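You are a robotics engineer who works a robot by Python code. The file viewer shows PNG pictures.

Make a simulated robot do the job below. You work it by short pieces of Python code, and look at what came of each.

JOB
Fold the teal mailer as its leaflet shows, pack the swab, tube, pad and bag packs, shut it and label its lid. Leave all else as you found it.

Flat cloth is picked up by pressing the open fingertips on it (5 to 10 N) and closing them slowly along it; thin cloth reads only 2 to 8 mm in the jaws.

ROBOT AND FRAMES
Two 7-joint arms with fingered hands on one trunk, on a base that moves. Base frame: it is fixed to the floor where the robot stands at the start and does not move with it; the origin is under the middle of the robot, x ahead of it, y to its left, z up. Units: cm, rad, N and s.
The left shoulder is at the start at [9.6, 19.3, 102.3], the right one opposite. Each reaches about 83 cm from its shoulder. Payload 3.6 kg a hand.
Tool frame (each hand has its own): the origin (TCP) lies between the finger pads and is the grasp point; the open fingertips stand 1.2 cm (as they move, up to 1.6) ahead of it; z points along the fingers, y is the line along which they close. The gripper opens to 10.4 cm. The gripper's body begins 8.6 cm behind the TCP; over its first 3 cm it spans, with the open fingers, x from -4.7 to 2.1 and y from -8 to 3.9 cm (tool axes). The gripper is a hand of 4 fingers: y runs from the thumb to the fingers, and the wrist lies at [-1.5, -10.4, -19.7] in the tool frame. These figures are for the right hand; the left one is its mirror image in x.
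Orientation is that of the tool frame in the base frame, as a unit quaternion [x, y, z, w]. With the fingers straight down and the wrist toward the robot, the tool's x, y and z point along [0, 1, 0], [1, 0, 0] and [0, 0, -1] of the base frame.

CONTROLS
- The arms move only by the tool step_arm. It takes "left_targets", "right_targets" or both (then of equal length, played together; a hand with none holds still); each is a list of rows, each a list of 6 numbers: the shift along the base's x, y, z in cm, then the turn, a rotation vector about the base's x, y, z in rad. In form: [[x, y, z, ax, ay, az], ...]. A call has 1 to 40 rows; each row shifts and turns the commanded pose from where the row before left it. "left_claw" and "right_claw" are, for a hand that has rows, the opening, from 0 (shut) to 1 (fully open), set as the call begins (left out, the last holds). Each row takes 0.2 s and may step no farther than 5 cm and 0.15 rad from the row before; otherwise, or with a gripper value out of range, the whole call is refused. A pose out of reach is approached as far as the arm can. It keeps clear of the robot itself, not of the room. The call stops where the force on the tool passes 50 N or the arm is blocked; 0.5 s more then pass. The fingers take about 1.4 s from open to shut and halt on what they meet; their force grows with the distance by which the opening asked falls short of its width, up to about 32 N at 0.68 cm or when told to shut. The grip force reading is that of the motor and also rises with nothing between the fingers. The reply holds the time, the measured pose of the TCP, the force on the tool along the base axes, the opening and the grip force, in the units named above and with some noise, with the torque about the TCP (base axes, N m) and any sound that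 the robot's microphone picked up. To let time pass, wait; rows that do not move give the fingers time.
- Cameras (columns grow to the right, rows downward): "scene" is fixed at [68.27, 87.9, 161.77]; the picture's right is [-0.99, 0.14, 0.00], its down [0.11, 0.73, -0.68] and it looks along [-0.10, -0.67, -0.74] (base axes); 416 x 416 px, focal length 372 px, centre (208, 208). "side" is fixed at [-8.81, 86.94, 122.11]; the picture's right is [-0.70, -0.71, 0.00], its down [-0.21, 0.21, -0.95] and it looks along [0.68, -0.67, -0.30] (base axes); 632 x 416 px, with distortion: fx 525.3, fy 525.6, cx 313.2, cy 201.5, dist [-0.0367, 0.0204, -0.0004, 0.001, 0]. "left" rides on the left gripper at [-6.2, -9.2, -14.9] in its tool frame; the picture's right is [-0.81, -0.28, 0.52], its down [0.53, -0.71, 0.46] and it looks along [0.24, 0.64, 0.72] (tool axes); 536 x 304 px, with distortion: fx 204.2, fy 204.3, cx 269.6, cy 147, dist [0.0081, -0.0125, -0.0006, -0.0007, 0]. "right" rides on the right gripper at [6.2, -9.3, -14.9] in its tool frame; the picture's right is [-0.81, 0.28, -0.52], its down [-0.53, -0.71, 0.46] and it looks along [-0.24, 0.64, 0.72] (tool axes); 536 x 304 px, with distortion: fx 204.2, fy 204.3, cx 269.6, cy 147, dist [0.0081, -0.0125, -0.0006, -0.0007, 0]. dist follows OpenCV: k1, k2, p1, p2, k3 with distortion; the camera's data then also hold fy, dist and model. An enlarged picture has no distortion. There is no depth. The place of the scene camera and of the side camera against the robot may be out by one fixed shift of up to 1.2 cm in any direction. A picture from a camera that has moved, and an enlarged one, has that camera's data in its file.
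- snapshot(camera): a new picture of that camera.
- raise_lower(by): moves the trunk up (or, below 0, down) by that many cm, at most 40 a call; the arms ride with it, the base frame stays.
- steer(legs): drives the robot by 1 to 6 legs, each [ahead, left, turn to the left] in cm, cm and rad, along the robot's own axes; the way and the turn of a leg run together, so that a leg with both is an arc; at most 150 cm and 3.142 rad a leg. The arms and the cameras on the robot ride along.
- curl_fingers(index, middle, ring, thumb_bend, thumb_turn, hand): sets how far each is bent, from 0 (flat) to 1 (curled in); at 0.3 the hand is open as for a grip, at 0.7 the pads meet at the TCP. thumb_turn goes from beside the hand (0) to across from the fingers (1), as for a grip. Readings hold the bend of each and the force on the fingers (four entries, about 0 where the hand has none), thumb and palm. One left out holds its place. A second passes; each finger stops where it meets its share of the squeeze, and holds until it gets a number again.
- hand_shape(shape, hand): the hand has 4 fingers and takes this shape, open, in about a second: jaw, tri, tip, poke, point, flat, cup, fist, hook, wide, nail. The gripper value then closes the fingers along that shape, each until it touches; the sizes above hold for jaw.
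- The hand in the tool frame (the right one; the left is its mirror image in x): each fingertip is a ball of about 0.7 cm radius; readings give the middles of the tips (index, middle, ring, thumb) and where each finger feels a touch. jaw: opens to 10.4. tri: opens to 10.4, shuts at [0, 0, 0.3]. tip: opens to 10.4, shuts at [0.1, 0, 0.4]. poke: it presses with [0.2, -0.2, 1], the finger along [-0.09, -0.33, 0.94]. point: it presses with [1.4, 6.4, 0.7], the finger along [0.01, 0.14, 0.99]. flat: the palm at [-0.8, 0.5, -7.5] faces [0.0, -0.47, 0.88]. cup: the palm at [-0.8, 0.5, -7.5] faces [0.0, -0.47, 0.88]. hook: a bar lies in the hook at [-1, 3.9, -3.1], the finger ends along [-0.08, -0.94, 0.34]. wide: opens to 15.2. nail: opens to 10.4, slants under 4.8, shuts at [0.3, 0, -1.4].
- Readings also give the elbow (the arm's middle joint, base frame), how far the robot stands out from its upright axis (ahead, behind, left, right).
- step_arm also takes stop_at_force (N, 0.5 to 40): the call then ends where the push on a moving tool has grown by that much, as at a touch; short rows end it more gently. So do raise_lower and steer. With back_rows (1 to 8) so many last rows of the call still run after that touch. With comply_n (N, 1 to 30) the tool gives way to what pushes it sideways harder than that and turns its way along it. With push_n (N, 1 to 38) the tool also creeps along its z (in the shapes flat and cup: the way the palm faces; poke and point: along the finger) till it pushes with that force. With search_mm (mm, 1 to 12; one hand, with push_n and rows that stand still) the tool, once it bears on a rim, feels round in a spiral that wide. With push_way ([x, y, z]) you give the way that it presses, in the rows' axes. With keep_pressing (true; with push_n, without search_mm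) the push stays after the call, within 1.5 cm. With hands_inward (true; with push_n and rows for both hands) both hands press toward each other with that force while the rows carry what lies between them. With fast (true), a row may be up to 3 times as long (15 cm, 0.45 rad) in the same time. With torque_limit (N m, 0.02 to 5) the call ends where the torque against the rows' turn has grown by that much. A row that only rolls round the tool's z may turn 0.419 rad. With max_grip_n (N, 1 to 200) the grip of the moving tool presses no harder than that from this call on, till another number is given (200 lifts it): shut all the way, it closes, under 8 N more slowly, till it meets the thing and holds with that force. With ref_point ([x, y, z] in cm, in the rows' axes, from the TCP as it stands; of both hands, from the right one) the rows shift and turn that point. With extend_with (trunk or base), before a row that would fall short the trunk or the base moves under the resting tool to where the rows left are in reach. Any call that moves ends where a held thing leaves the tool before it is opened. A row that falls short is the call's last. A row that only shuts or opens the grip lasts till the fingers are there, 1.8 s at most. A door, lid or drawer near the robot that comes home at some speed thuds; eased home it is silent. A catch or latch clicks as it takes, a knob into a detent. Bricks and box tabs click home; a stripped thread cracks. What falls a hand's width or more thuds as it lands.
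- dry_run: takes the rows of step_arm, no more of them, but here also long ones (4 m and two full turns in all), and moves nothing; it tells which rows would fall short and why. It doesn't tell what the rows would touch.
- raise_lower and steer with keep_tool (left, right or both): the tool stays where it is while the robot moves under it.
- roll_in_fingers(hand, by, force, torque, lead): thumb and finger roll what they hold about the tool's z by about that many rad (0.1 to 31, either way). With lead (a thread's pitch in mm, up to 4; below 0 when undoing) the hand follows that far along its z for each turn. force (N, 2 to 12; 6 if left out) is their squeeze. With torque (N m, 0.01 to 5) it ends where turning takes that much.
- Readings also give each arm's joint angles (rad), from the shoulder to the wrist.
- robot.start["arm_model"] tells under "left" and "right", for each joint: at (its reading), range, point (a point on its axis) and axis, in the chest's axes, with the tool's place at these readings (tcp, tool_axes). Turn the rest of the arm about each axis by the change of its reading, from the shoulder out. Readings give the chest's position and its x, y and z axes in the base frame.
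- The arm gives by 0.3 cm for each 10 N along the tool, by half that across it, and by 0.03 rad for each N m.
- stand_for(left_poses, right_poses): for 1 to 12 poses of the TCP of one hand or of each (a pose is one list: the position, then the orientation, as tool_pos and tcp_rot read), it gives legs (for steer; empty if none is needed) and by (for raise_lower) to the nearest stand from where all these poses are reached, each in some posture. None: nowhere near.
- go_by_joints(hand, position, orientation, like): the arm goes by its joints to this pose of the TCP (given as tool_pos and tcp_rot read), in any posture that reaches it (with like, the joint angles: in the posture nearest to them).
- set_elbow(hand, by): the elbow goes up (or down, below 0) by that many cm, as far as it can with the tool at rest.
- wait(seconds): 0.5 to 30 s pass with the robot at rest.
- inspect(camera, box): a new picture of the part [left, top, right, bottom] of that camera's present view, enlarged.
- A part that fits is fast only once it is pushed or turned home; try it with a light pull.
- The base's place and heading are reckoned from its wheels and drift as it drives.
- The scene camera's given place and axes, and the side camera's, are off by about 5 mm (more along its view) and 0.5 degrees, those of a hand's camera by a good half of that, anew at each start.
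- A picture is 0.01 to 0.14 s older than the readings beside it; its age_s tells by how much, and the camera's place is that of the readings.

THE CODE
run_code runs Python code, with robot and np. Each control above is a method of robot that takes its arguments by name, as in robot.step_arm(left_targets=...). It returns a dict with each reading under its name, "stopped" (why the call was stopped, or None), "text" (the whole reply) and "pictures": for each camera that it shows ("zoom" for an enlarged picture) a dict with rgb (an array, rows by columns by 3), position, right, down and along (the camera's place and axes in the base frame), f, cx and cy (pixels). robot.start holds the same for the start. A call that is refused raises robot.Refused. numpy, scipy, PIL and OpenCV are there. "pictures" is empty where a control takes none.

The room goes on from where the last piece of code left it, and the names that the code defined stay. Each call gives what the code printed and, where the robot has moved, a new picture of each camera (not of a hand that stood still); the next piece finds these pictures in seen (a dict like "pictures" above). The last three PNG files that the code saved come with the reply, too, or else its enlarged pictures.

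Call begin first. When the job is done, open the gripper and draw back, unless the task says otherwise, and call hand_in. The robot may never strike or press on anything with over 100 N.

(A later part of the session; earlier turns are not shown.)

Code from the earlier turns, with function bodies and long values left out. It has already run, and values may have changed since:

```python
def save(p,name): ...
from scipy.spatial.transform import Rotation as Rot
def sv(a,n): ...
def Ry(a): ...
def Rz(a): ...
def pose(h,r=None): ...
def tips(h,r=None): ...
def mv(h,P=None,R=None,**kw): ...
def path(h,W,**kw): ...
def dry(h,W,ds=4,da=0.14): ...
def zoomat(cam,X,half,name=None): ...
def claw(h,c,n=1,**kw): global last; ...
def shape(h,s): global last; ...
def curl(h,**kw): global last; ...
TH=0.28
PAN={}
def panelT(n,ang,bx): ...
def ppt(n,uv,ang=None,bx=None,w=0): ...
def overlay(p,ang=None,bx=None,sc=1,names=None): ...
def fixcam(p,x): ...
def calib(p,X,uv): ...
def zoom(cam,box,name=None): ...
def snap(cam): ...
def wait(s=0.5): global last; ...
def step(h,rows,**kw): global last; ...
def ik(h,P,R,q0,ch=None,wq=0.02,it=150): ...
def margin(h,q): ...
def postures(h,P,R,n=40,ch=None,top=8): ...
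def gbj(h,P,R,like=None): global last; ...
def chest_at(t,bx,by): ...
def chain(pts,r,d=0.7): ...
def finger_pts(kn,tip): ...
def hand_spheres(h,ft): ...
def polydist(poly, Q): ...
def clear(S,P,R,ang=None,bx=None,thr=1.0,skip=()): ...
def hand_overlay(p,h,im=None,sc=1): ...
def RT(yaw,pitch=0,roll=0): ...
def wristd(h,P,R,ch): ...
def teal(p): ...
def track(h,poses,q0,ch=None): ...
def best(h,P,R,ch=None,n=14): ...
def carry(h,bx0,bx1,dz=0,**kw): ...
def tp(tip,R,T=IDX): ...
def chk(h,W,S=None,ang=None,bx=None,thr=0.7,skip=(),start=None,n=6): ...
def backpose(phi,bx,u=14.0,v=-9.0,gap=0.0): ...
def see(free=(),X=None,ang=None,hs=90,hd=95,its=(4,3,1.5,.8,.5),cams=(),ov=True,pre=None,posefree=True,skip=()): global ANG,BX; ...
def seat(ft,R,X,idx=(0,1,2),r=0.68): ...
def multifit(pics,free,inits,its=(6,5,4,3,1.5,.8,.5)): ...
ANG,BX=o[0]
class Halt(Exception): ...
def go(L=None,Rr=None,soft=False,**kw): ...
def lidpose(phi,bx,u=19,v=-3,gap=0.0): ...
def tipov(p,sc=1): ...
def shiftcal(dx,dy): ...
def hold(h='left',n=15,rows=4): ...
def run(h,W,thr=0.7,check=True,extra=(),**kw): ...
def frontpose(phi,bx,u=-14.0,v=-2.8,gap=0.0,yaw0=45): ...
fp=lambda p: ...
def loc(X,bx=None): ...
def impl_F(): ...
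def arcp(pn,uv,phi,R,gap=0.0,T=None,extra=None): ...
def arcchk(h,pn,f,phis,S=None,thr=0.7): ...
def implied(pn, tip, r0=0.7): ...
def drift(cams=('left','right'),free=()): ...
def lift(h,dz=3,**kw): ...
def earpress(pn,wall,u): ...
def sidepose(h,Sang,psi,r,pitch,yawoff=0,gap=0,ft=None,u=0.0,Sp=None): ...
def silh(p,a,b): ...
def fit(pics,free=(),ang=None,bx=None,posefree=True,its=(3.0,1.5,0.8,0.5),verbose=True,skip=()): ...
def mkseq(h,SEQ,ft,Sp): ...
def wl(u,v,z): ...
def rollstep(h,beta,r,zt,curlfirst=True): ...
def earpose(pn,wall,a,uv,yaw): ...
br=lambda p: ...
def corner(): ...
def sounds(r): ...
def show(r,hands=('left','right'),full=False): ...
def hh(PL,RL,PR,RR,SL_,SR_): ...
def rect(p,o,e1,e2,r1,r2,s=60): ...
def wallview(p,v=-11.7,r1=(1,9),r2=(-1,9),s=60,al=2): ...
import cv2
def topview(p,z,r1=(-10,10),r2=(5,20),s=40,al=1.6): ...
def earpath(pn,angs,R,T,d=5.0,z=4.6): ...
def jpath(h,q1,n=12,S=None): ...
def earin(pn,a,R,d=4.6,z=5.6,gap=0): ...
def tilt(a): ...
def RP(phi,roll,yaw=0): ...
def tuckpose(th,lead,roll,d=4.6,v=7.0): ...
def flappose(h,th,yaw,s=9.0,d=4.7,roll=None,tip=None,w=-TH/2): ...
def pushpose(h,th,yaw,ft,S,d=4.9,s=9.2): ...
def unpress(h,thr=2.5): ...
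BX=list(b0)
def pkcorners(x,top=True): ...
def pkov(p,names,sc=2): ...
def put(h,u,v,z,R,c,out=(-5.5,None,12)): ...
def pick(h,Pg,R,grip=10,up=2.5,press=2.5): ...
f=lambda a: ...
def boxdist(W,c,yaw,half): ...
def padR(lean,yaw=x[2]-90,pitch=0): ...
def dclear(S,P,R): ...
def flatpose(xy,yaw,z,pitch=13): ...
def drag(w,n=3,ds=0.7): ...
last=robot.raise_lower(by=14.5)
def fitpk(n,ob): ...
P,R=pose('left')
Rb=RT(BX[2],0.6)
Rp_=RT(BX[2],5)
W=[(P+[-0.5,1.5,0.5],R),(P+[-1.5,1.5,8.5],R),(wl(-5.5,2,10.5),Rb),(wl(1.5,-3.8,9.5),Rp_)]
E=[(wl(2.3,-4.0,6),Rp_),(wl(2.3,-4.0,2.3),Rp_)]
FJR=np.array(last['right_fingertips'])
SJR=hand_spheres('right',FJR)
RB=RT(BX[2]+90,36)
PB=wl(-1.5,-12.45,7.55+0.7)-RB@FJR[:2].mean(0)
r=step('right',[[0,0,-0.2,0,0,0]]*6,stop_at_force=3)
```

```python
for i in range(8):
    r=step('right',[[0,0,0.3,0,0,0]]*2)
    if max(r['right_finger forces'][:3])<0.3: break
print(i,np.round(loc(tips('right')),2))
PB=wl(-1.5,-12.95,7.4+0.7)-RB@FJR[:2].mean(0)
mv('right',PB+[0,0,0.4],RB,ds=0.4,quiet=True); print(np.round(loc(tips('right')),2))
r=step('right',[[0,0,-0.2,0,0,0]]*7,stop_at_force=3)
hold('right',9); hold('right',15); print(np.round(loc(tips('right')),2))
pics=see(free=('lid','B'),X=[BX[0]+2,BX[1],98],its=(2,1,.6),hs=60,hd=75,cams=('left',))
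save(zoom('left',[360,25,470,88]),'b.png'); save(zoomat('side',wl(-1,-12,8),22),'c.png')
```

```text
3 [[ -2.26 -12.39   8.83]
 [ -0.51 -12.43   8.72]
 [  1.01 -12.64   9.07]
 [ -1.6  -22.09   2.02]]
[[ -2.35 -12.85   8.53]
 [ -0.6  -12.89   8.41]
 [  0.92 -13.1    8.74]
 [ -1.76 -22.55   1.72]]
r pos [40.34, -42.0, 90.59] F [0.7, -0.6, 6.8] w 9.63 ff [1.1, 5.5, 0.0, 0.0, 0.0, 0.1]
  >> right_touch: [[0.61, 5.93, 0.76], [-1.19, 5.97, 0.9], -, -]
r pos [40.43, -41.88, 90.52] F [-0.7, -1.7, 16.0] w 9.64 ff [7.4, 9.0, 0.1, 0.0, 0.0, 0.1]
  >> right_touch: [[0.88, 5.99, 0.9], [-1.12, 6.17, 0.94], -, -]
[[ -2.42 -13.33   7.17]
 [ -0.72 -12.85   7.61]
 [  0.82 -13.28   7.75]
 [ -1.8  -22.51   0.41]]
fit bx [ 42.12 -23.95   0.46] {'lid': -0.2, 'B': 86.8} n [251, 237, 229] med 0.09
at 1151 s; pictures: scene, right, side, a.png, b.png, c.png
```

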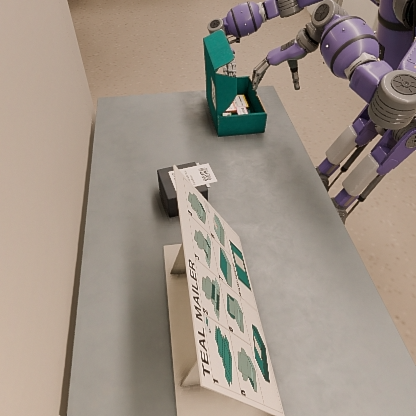

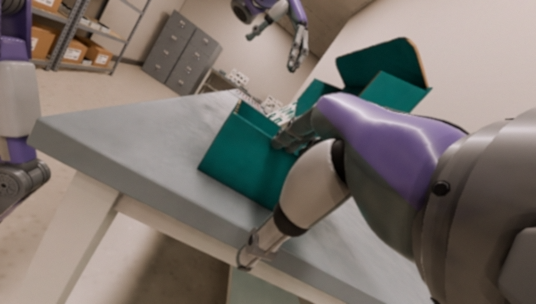

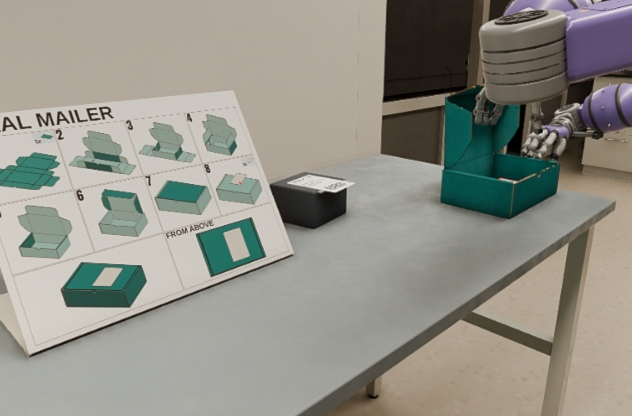

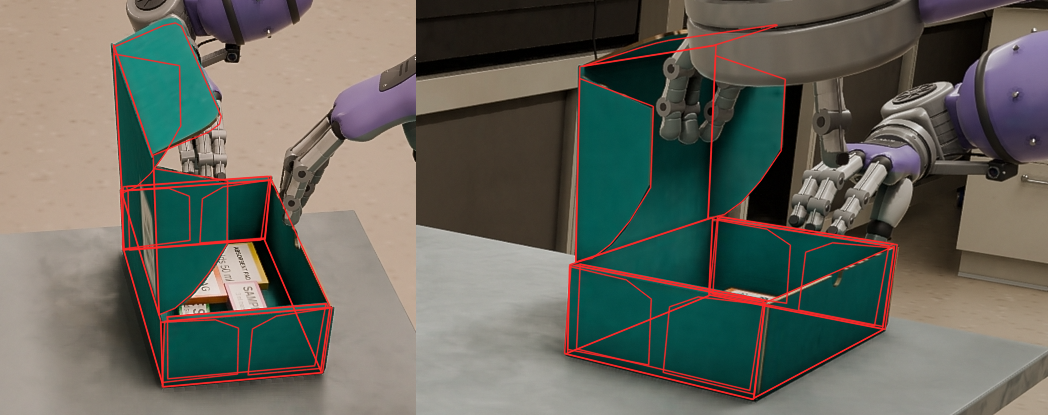

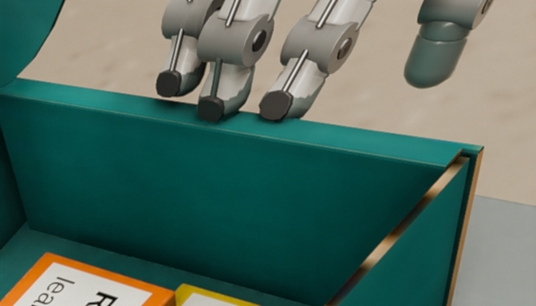

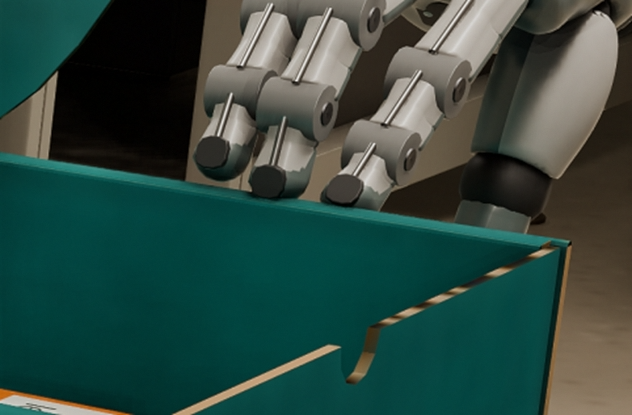

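```python
FJL=np.array(last['left_fingertips']); SJL=hand_spheres('left',FJL); SR=hand_spheres('right',last['right_fingertips']); print(FJL)
ANG['T']=68
def lidang(al,T=None): return {**ANG,'lid':180-al-ANG['B'],**({} if T is None else {'T':T})}
def lidpose(al,pitch,s=13.0,v=0.5,yaw=0,gap=0,ft=None,S=None,T=None):
    ft=FJL if ft is None else ft; S=S or SJL
    a=lidang(al,T); R=RT(BX[2]+yaw,pitch); Rp,t=panelT('lid',a,BX)
    P=ppt('lid',(15.2+s,v),a,w=-(TH+0.7))-R@ft[1]
    C=np.vstack([S[k] for k in ('index','middle','ring')]); Lc=(C[:,:3]@R.T+P-t)@Rp
    on=polydist(PAN['lid']['poly'],Lc[:,:2])<0.3; pen=(Lc[on,2]+C[on,3]+TH).max()
    return (P-Rp[:,2]*(pen+gap),R),a
for pitch in (0,8):
    WA=[lidpose(94,pitch,13.3,v=19,gap=1.2),lidpose(94,pitch,13.3,v=9,gap=1.2),lidpose(94,pitch,13.3,gap=1.2)]+[lidpose(al,pitch,13.2) for al in (90,75,60,48,38)]
    for w,a in WA: print(np.round(loc(w[0]),1),clear(SJL,*w,ang=a,thr=1.5),hh(*w,*pose('right'),SJL,SR)[0])
    print(dry('left',[w for w,a in WA])[:250])
```

```text
[[-0.58  5.7   0.31]
 [ 1.15  5.92  0.43]
 [ 2.82  5.88 -0.05]
 [ 0.02 -5.89  0.12]]
Traceback (most recent call last):
  File "code179", line 12, in <module>
    WA=[lidpose(94,pitch,13.3,v=19,gap=1.2),lidpose(94,pitch,13.3,v=9,gap=1.2),lidpose(94,pitch,13.3,gap=1.2)]+[lidpose(al,pitch,13.2) for al in (90,75,60,48,38)]
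        ~~~~~~~^^^^^^^^^^^^^^^^^^^^^^^^^^^^
  File "code179", line 9, in lidpose
    on=polydist(PAN['lid']['poly'],Lc[:,:2])<0.3; pen=(Lc[on,2]+C[on,3]+TH).max()
                                                      ~~~~~~~~~~~~~~~~~~~~~~~~~^^
ValueError: zero-size array to reduction operation maximum which has no identity
at 1151 s; pictures: none, as the robot has not moved
```

```python
ev=Rz(BX[2])@[0,1,0]
for pitch in (0,8):
    (P,R),a=lidpose(94,pitch,13.3,gap=1.2)
    WA=[((P+ev*19,R),a),((P+ev*9,R),a),((P,R),a)]+[lidpose(al,pitch,13.2) for al in (90,75,60,48,38)]
    for w,a in WA: print(np.round(loc(w[0]),1),clear(SJL,*w,ang=a,thr=1.5),hh(*w,*pose('right'),SJL,SR)[0])
    print(dry('left',[w for w,a in WA])[:250])
```

```text
[ 5.7 18.4 20.9] [] (32.5, 'thumb', 'middle')
[ 5.7  8.4 20.9] [('index', 'lid', 1.1), ('index', 'T', 1.3), ('middle', 'lid', 1.3), ('middle', 'T', 1.5), ('ring', 'lid', 1.3), ('ring', 'T', 1.4)] (23.5, 'thumb', 'middle')
[ 5.7 -0.6 20.9] [('index', 'lid', 1.1), ('index', 'T', 1.3), ('middle', 'lid', 1.3), ('middle', 'T', 1.5), ('ring', 'lid', 1.3), ('ring', 'T', 1.4)] (16.0, 'thumb', 'middle')
[ 3.5 -0.6 21. ] [('index', 'lid', -0.0), ('index', 'T', 0.2), ('middle', 'lid', 0.2), ('middle', 'T', 0.4), ('ring', 'lid', 0.2), ('ring', 'T', 0.4)] (16.2, 'thumb', 'middle')
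[ 0.  -0.7 20.8] [('index', 'lid', -0.0), ('index', 'T', 0.9), ('middle', 'lid', 0.2), ('middle', 'T', 1.0), ('ring', 'lid', 0.3), ('ring', 'T', 1.0)] (16.4, 'index', 'ring')
[-3.3 -0.6 19.8] [('index', 'lid', -0.0), ('index', 'T', 1.3), ('middle', 'lid', 0.1), ('ring', 'lid', 0.3), ('ring', 'T', 1.4)] (15.0, 'index', 'middle')
[-5.7 -0.6 18.3] [('index', 'lid', -0.0), ('index', 'T', 1.5), ('middle', 'lid', 0.1), ('ring', 'lid', 0.4)] (13.9, 'index', 'middle')
[-7.4 -0.6 16.7] [('index', 'lid', -0.0), ('index', 'T', 1.5), ('middle', 'lid', 0.0), ('ring', 'lid', 0.4)] (13.0, 'index', 'middle')
every row is in reach
left fingertips at the last pose, as now bent (base frame): [[40.5, -25.2, 102.8], [40.7, -23.5, 102.7], [40.7, -21.8, 103.1], [28.9, -24.6, 102.9]]
[ 5.8 18.4 20. ] [] (31.9, 'thumb', 'middle')
[ 5.8  8.4 20. ] [('index', 'lid', 0.9), ('index', 'T', 1.0), ('middle', 'lid', 1.1), ('middle', 'T', 1.2), ('ring', 'lid', 1.0), ('ring', 'T', 1.2)] (22.7, 'thumb', 'middle')
[ 5.8 -0.6 20. ] [('index', 'lid', 0.9), ('index', 'T', 1.0), ('middle', 'lid', 1.1), ('middle', 'T', 1.2), ('ring', 'lid', 1.0), ('ring', 'T', 1.1)] (15.0, 'thumb', 'middle')
[ 3.6 -0.6 20.1] [('index', 'lid', -0.1), ('index', 'T', -0.0), ('middle', 'lid', 0.0), ('middle', 'T', 0.2), ('ring', 'lid', 0.1), ('ring', 'T', 0.1)] (15.1, 'thumb', 'middle')
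[ 0.1 -0.6 20. ] [('index', 'lid', 0.0), ('index', 'T', 0.5), ('middle', 'lid', 0.2), ('middle', 'T', 0.7), ('ring', 'lid', 0.2), ('ring', 'T', 0.7)] (15.7, 'thumb', 'middle')
[-3.3 -0.6 18.9] [('index', 'lid', -0.0), ('index', 'T', 1.1), ('middle', 'lid', 0.2), ('middle', 'T', 1.3), ('ring', 'lid', 0.3), ('ring', 'T', 1.3)] (15.0, 'index', 'middle')
[-5.7 -0.6 17.5] [('index', 'lid', -0.0), ('index', 'T', 1.4), ('middle', 'lid', 0.1), ('ring', 'lid', 0.4)] (13.9, 'index', 'middle')
[-7.4 -0.6 15.9] [('index', 'lid', -0.0), ('index', 'T', 1.5), ('middle', 'lid', 0.1), ('ring', 'lid', 0.4)] (13.0, 'index', 'middle')
every row is in reach
left fingertips at the last pose, as now bent (base frame): [[40.5, -25.2, 102.8], [40.7, -23.5, 102.7], [40.6, -21.8, 103.1], [29.0, -24.6, 101.3]]
at 1151 s; pictures: scene, side
```

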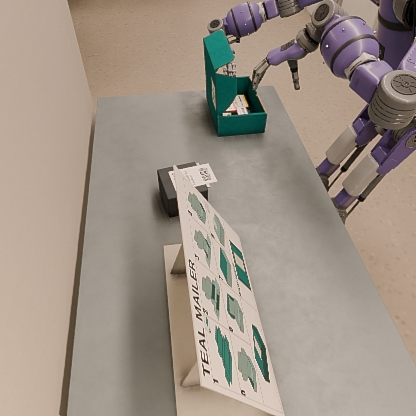

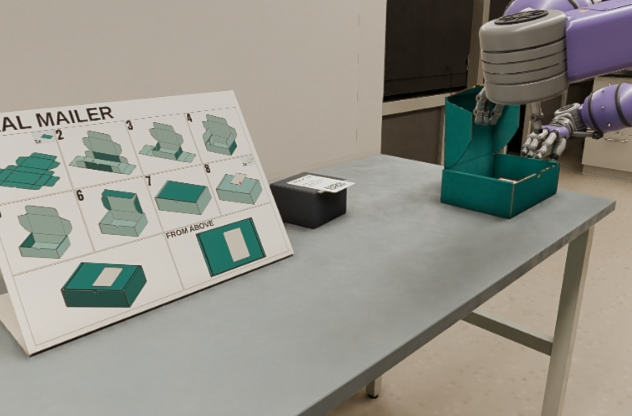

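```python
(P,R),a=lidpose(94,0,13.3,gap=1.2)
run('left',[(np.array([38,-3,107.3]),RT(-10)),(P+ev*20,R),(P,R)],thr=1.0,ds=2,stop_at_force=4,quiet=True)
path('left',[lidpose(al,0,13.2)[0] for al in (90,84,78,72)],ds=0.6,stop_at_force=5); show(last,['right'])
pics=see(free=('lid','B','Dl','Dr'),ang=lidang(72),X=[BX[0]+2,BX[1],98],its=(3,2,1,.6),hs=60,hd=75)
def corners():
    a=zoomat('scene',wl(5,11.5,8),16); b=zoomat('side',wl(5,11.5,8),16); c=zoomat('side',wl(5,-11.5,8),16); d=zoomat('scene',wl(5,-11.5,8),16)
    sv(cv2.convertScaleAbs(np.vstack([np.hstack([a['rgb'][:412,:412],b['rgb'][:412,:628]]),np.hstack([d['rgb'][:412,:412],c['rgb'][:412,:628]])]),alpha=1.5),'b.png')
corners()
```

```text
seg 0 {}
 seg 1 {}
 seg 2 {}
l pos [41.43, -24.66, 107.04] F [2.5, -0.7, 0.5] w 10.27 ff [1.5, 0.0, 0.0, 0.0, 0.0, 0.0]
  >> left_touch: [[-0.65, 4.44, -1.26], -, -, -]
r pos [40.6, -41.71, 90.65] F [0.2, -1.9, 16.2] w 10.08 ff [6.7, 8.1, 0.0, 0.1, 0.1, 0.1]
  >> right_touch: [[0.96, 5.87, 0.9], [-1.08, 6.02, 0.9], -, -]
fit bx [ 42.1 -23.8   0.9] {'lid': 14.4, 'B': 91.1, 'Dl': 99.6, 'Dr': 86.0} n [238, 284] med 0.09
at 1170 s; pictures: scene, left, side, a.png, b.png
```

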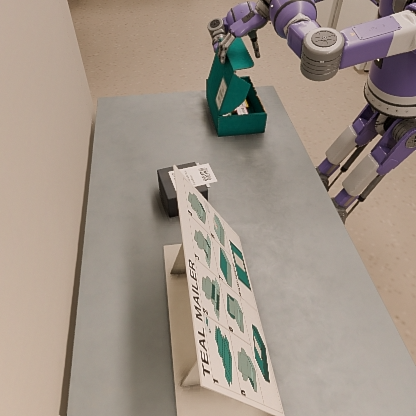

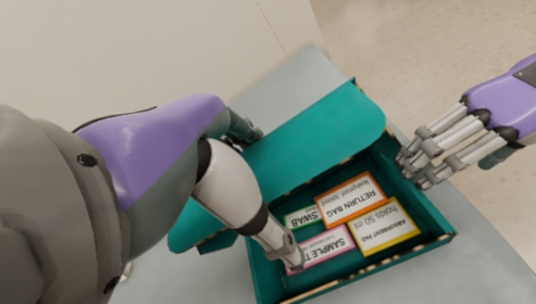

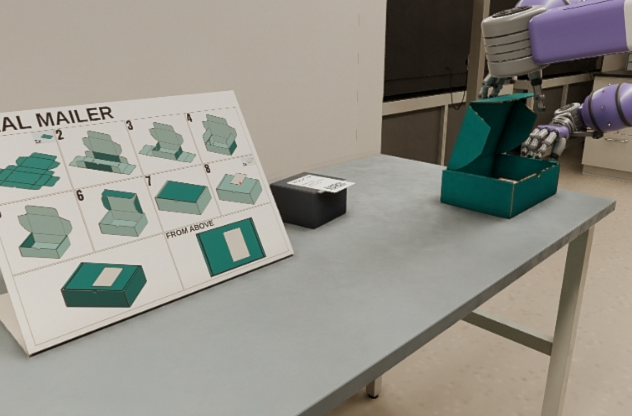

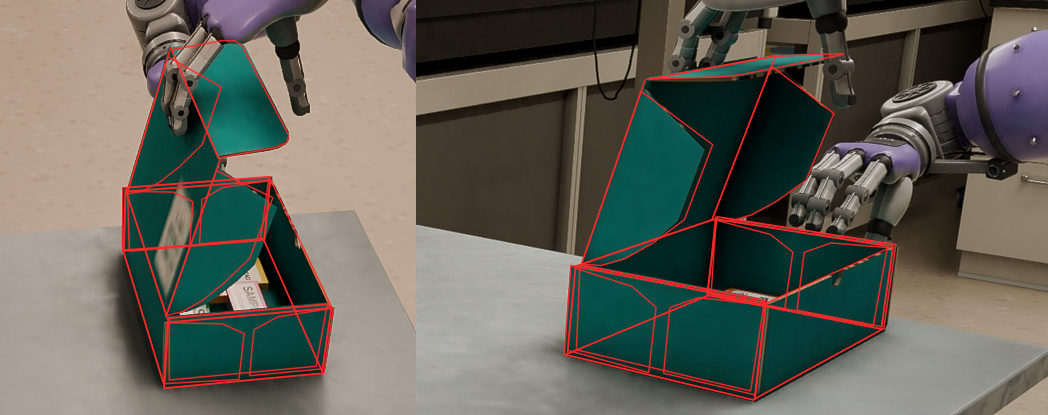

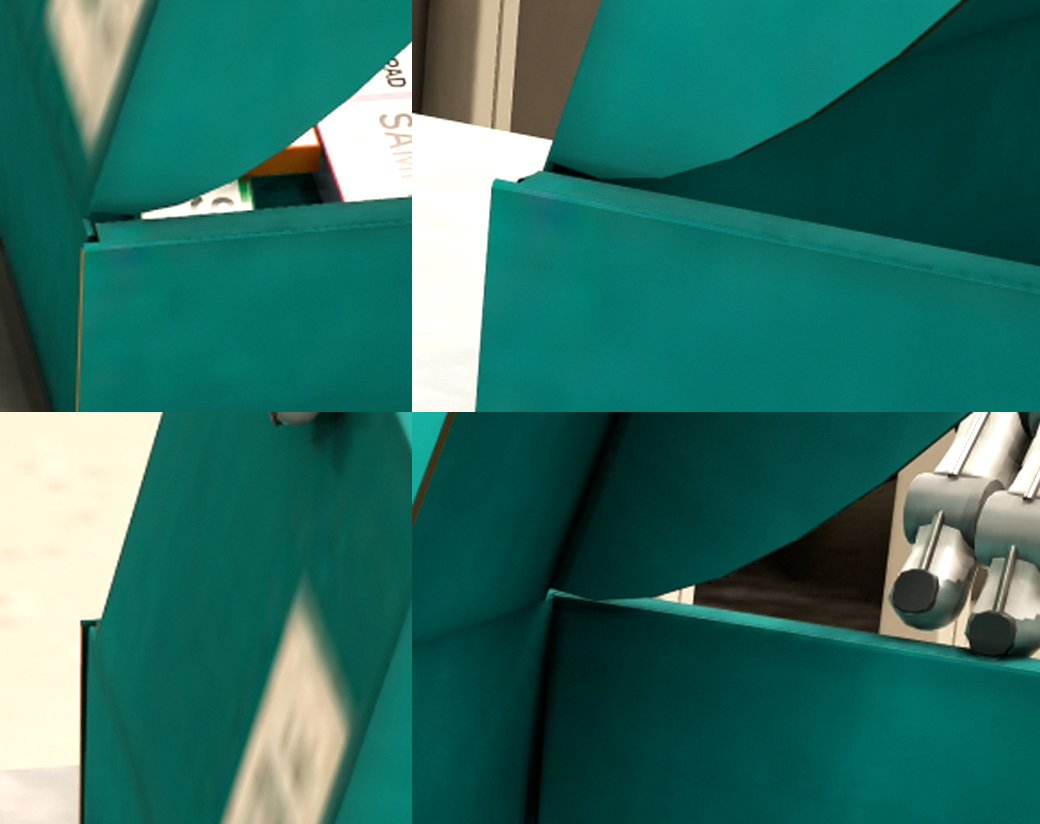

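```python
ANG.update(Dl=90,Dr=88,B=90)
path('left',[lidpose(al,0,13.2)[0] for al in (68,63,58)],ds=0.4,stop_at_force=3,soft=True); show(last,['right'])
pics=see(free=('lid',),ang=lidang(59),X=[BX[0]+2,BX[1],98],its=(3,2,1,.6),hs=60,hd=75)
corners()
```

```text
l pos [38.1, -24.36, 105.97] F [2.2, 0.5, 0.5] w 10.18 ff [1.3, 0.8, 0.0, 0.0, 0.1, 0.0]
  >> left_touch: [[-0.66, 5.28, 0.53], [1.05, 5.44, 0.62], -, -]
r pos [40.6, -41.69, 90.64] F [0.5, -0.8, 15.0] w 10.09 ff [7.4, 7.7, 0.1, 0.0, 0.0, 0.1]
  >> right_touch: [[1.01, 5.95, 0.94], [-1.09, 6.1, 1.15], -, -]
fit bx [ 41.88 -23.75   1.55] {'lid': 28.5} n [231, 275] med 0.08
at 1173 s; pictures: scene, left, side, a.png, b.png
```

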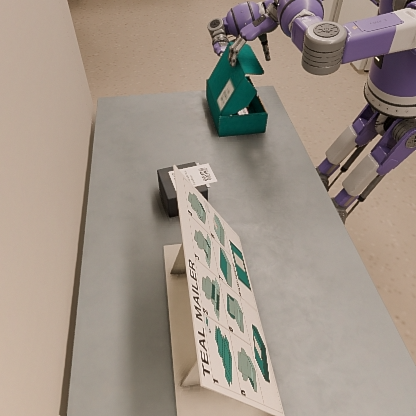

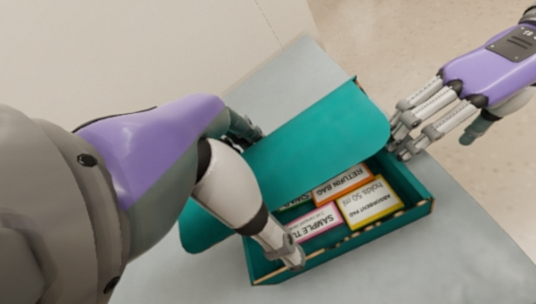

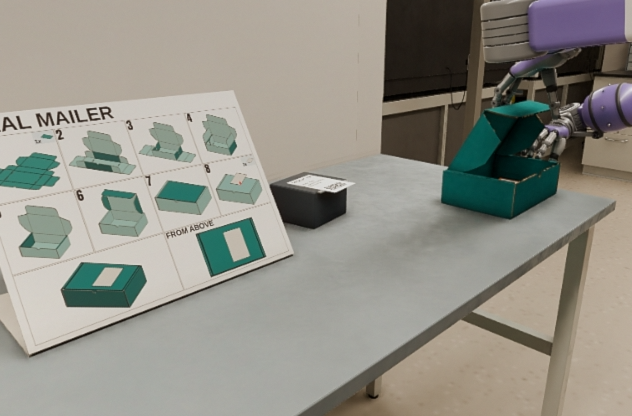

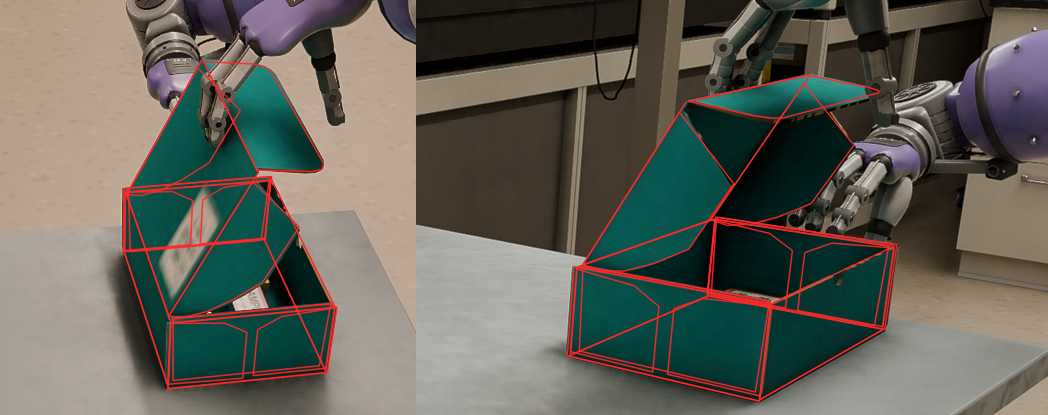

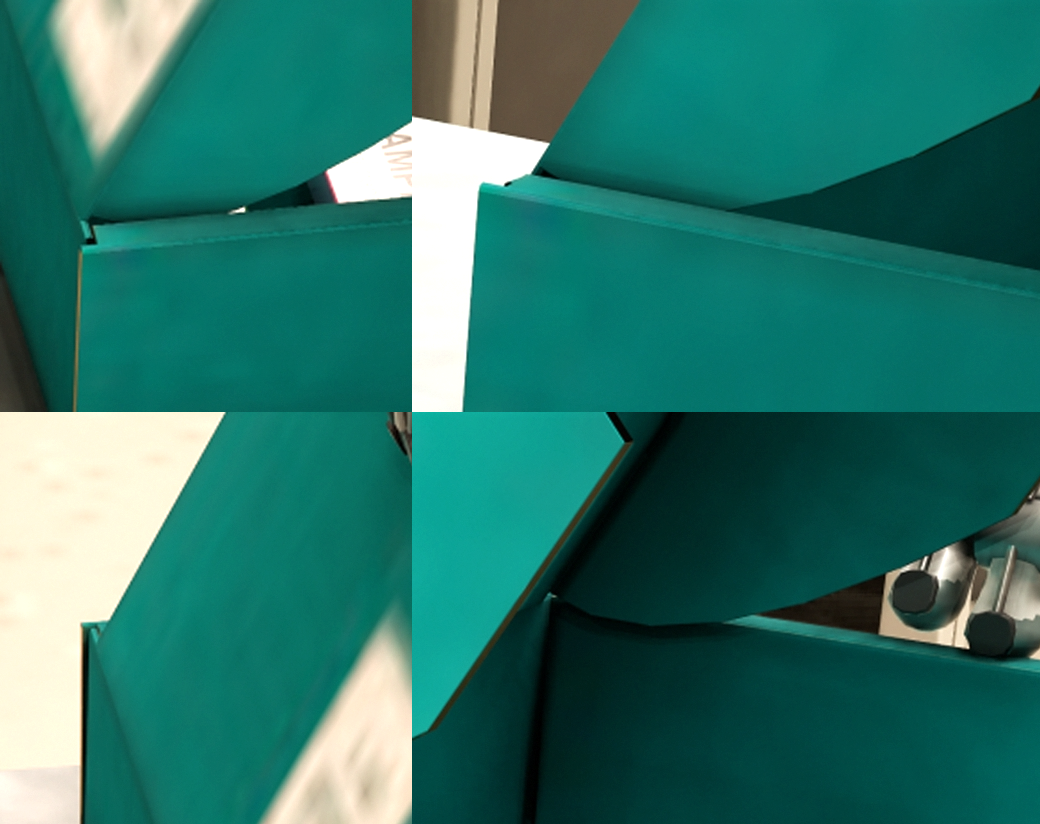

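```python
path('left',[lidpose(al,0,13.0)[0] for al in (54,49,44,39,35)],ds=0.4,stop_at_force=3,soft=True); show(last,['right'])
pics=see(free=('lid','T'),ang=lidang(36),X=[BX[0]-1,BX[1],96],its=(3,2,1,.6),hs=55,hd=68,cams=('right',))
corners()
def forkpose(al,th,D,d=4.0,v=0.0,ft=None):
    a=lidang(al,th); Tt=ppt('T',(30.6+d,v),a,w=-(TH+0.62)); Rp,t=panelT('lid',a,BX); l=(Tt-t)@Rp
    dw=l[2]+(TH+0.62); ds_=np.sqrt(D*D-dw*dw); rel=np.degrees(np.arctan2(dw,ds_))
    R=RT(BX[2],rel-al); return (Tt-R@ft[3],R),a,round(rel-al,1),round(l[0]-15.2-ds_,1)
print(last['left_fingertips'])
```

```text
l pos [33.7, -24.58, 102.36] F [1.3, -0.3, 0.8] w 10.11 ff [1.6, 0.1, 0.1, 0.0, 0.0, 0.1]
  >> left_touch: [[-0.61, 4.7, 0.89], -, -, -]
r pos [40.6, -41.68, 90.65] F [-1.0, -0.7, 15.6] w 10.07 ff [8.4, 7.0, 0.0, 0.0, 0.1, 0.0]
  >> right_touch: [[0.84, 5.95, 0.93], [-1.16, 6.1, 1.15], -, -]
fit bx [ 41.95 -23.79   1.28] {'lid': 56.1, 'T': 67.1} n [222, 246, 158] med 0.09
[[-0.58, 4.97, 0.45], [1.15, 5.92, 0.43], [2.82, 5.88, -0.05], [0.02, -5.89, 0.12]]
at 1177 s; pictures: scene, left, side, a.png, b.png
```

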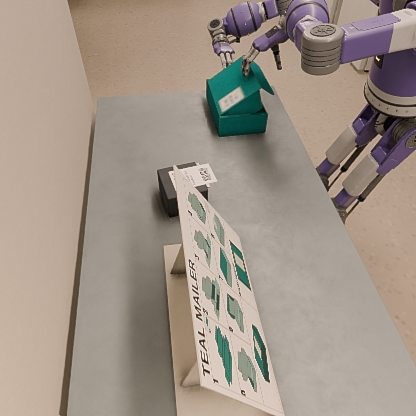

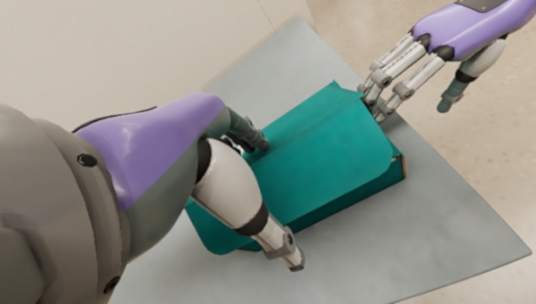

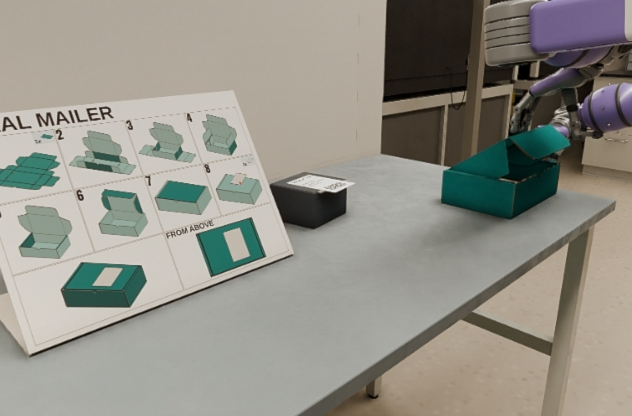

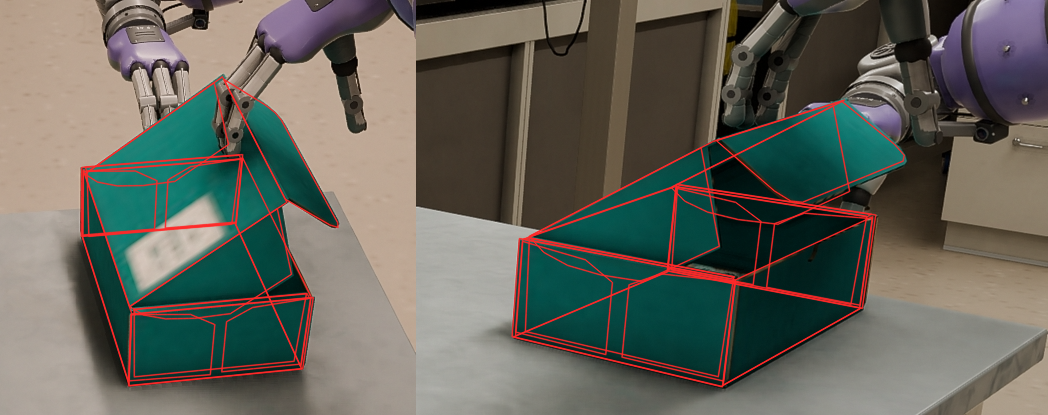

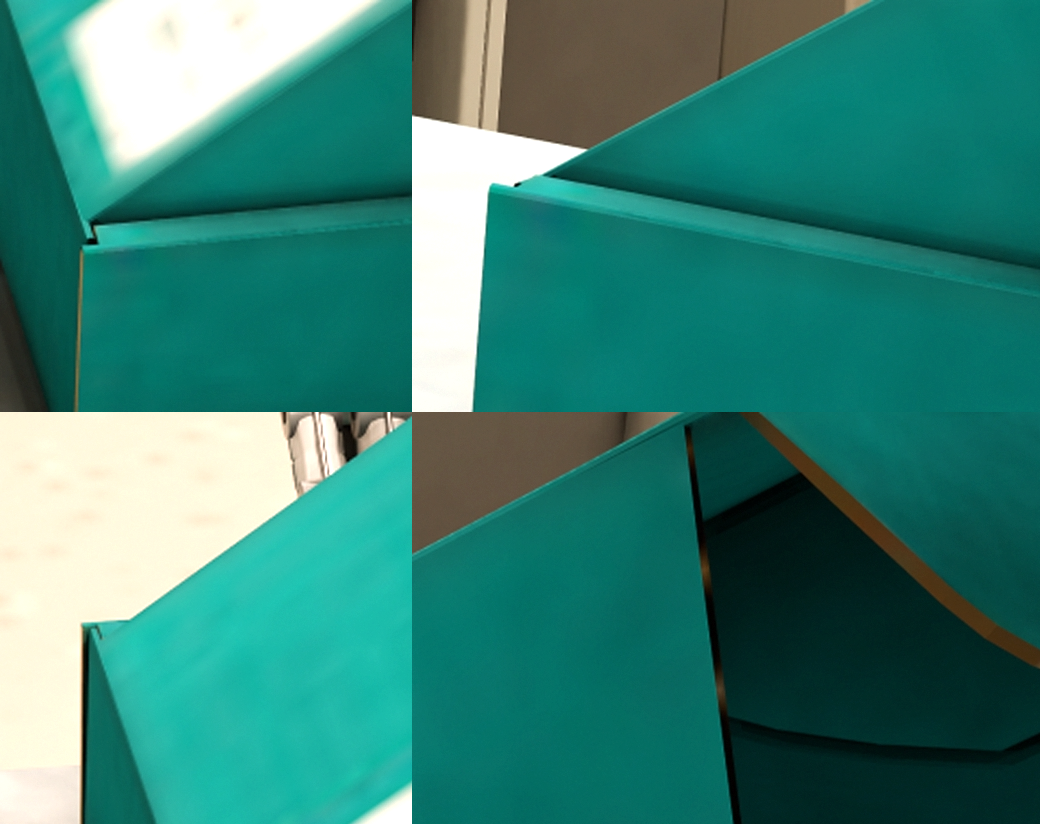

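```python
al0=180-ANG['B']-ANG['lid']; print(al0)
path('left',[lidpose(34,-1,12.0)[0],lidpose(34,-2,11.1)[0]],ds=0.4,stop_at_force=5)
curl('left',thumb_bend=0.6); ft=np.array(last['left_fingertips']); show(last,['left']); print(ft)
D=np.linalg.norm((ft[1]-ft[3])[1:]); S=hand_spheres('left',ft)
FK=[forkpose(al,th,D,ft=ft) for al,th in ((34,68),(33.5,80),(32.5,92),(31,103),(28,104),(25,104),(21,103))]
print(np.round(loc(pose('left')[0]),1))
for w,a,p_,s_ in FK: print(np.round(loc(w[0]),1),p_,s_,clear(S,*w,ang=a,thr=1.0))
run('left',[f[0] for f in FK[1:4]],check=False,extra=[f[0] for f in FK[4:]],ds=0.3,da=0.04,stop_at_force=10); show(last,['right'])
pics=see(free=('lid','T','B'),ang=lidang(31,100),X=[BX[0]-1,BX[1],96],its=(3,2,1,.6),hs=55,hd=68,cams=('right',))
save(zoom('right',[170,70,330,161]),'b.png')
```

```text
33.89244163058683
l pos [35.34, -24.84, 101.53] F [0.1, -0.3, 1.0] w 10.07 ff [1.1, 0.1, 0.1, 0.0, 0.0, 0.0]
  >> left_touch: [[-0.58, 4.79, 0.93], -, -, -]
l pos [35.34, -24.82, 101.5] F [0.9, -0.4, 0.6] w 6.72 ff [1.6, 0.0, 0.0, 0.0, 0.1, 0.1]
  >> left_touch: [[-0.64, 4.54, 1.13], -, -, -]
[[-0.63  4.73  0.63]
 [ 1.15  5.92  0.43]
 [ 2.82  5.88 -0.05]
 [-0.32 -3.29  0.64]]
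[-6.6 -0.9 15.1]
[-5.4  0.3 14.7] -6.4 9.6 [('index', 'lid', -0.6), ('middle', 'lid', 0.1), ('ring', 'lid', 0.5), ('thumb', 'T', -0.1)]
[-5.1  0.3 14. ] -2.9 9.0 [('index', 'lid', -0.7), ('middle', 'lid', 0.1), ('ring', 'lid', 0.5), ('thumb', 'T', -0.1)]
[-4.7  0.3 13.3] -0.2 8.4 [('index', 'lid', -0.7), ('middle', 'lid', 0.1), ('ring', 'lid', 0.5), ('thumb', 'T', -0.1)]
[-4.2  0.3 12.5] 1.9 7.6 [('index', 'lid', -0.7), ('middle', 'lid', 0.1), ('ring', 'lid', 0.5), ('thumb', 'T', -0.1)]
[-4.4  0.3 11.8] 4.9 7.6 [('index', 'lid', -0.7), ('middle', 'lid', 0.1), ('ring', 'lid', 0.5), ('thumb', 'T', -0.1)]
[-4.6  0.3 11.2] 7.9 7.6 [('index', 'lid', -0.7), ('middle', 'lid', 0.1), ('ring', 'lid', 0.5), ('thumb', 'T', -0.1)]
[-4.9  0.3 10.3] 11.9 7.6 [('index', 'lid', -0.7), ('middle', 'lid', 0.1), ('ring', 'lid', 0.5), ('thumb', 'T', -0.1)]
l pos [37.53, -23.43, 98.83] F [-4.2, -0.9, 3.8] w 6.63 ff [1.7, 0.1, 0.0, 0.0, 3.6, 0.1]
  >> left_touch: [[-0.55, 4.19, 1.11], -, -, [-0.35, -3.08, 0.81]]
r pos [40.59, -41.7, 90.66] F [0.3, -0.9, 14.7] w 10.13 ff [6.2, 8.0, 0.1, 0.0, 0.1, 0.0]
  >> right_touch: [[0.95, 5.93, 0.92], [-1.09, 6.1, 1.15], -, -]
fit bx [ 41.96 -23.75   1.22] {'lid': 63.5, 'T': 120.2, 'B': 89.3} n [219, 243, 148] med 0.09
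at 1183 s; pictures: scene, left, side, a.png, b.png
```

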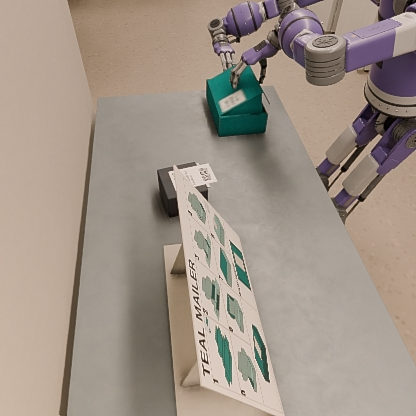

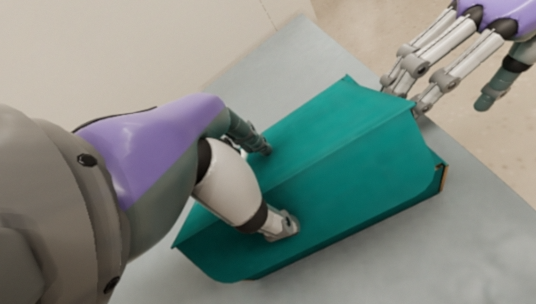

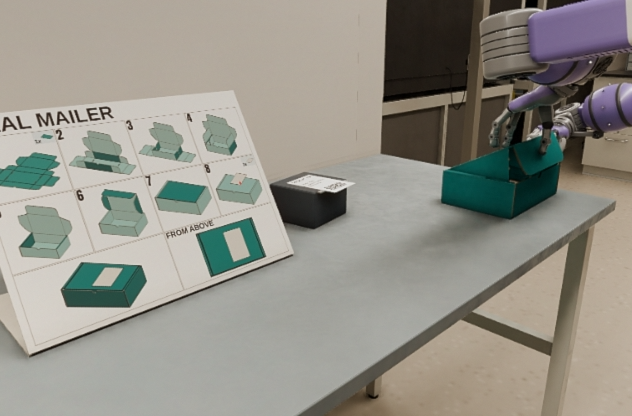

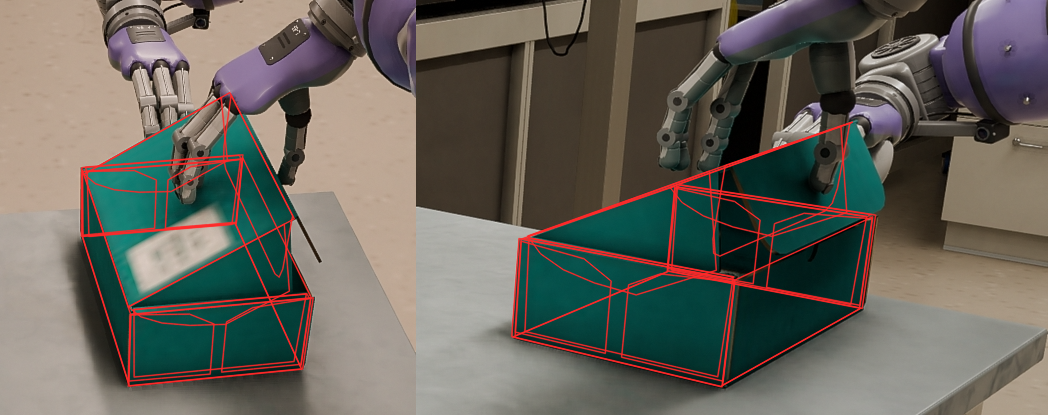

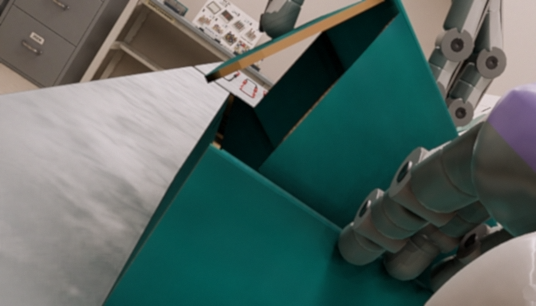

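```python
ANG.update(T=82)
def tipuz(a=None):
    return np.round(loc(ppt('T',(37.1,0),a or ANG,w=-TH))[[0,2]],2)
def seeT(T,al=None):
    if al is not None: ANG.update(lidang(al))
    pics=see(free=('lid','T'),ang={'T':T},X=[BX[0]-4,BX[1],95],its=(1.5,1,.6,.4),hs=42,hd=50,cams=('right',))
    p=zoom('right',[170,70,330,161]); sv(np.hstack([overlay(p),p['rgb']]),'b.png')
    print('alpha',round(180-ANG['B']-ANG['lid'],1),'T',round(ANG['T'],1),'tip',tipuz()); print(np.round(loc(tips('left')),1))
seeT(82); print(last['left_fingertips'],last['left_bend'])
```

```text
fit bx [ 41.97 -23.79   1.19] {'lid': 63.6, 'T': 84.2} n [154, 202, 132] med 0.08
alpha 27.1 T 84.2 tip [-9.53  9.05]
[[ 0.1 -0.1 12. ]
 [ 1.5  1.6 12.2]
 [ 1.5  3.3 12.6]
 [-8.1  0.1 11.9]]
[[-0.56, 4.47, 0.58], [1.15, 5.92, 0.43], [2.82, 5.88, -0.05], [-0.37, -3.69, 0.5]] [0.39, 0.3, 0.3, 0.4, 0.97]
at 1183 s; pictures: a.png, b.png
```

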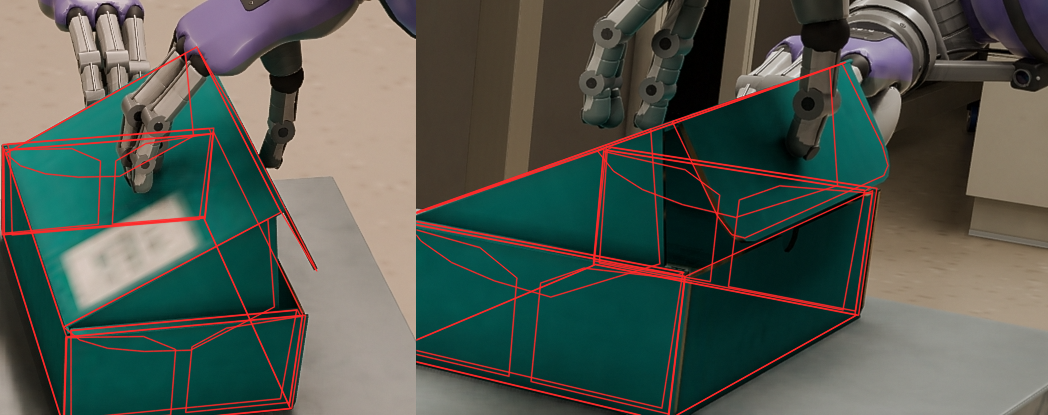

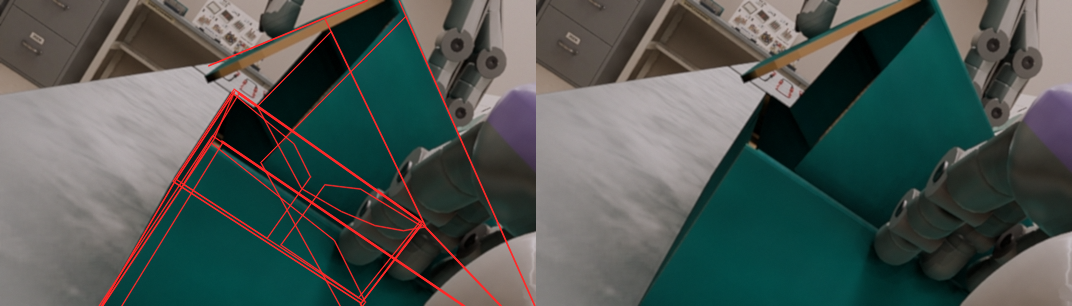

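```python
def thumbmove(du,dz,dp=0,f=8):
    P,R=pose('left'); T=tips('left')[3]; Rm=Rot.from_rotvec(-ev*np.radians(dp)).as_matrix()
    Tn=T+Rz(BX[2])@[du,0,dz]; return mv('left',Tn+Rm@(P-T),Rm@R,ds=0.25,da=0.03,stop_at_force=f)
thumbmove(0.7,-0.3,2)
seeT(93); show(last,['right'])
```

```text
(resume after release)
l pos [38.11, -23.36, 98.73] F [-3.1, 1.1, 2.7] w 6.61 ff [0.3, 0.1, 0.1, 0.0, 4.0, 0.0]
  >> left_touch: [[-0.57, 4.18, 1.22], -, -, [-0.24, -3.24, 0.84]]
fit bx [ 42.27 -23.76  -0.09] {'lid': 63.7, 'T': 87.8} n [147, 187, 109] med 0.1
alpha 27.0 T 87.8 tip [-9.19  8.8 ]
[[ 0.3 -0.1 12. ]
 [ 1.7  1.7 12.2]
 [ 1.7  3.3 12.7]
 [-7.8  0.  11.7]]
r pos [40.62, -41.68, 90.65] F [-0.3, 0.2, 14.1] w 10.08 ff [7.7, 7.2, 0.0, 0.0, 0.1, 0.1]
  >> right_touch: [[0.87, 5.79, 0.95], [-1.14, 6.07, 1.12], -, -]
at 1185 s; pictures: scene, left, side, a.png, b.png
```

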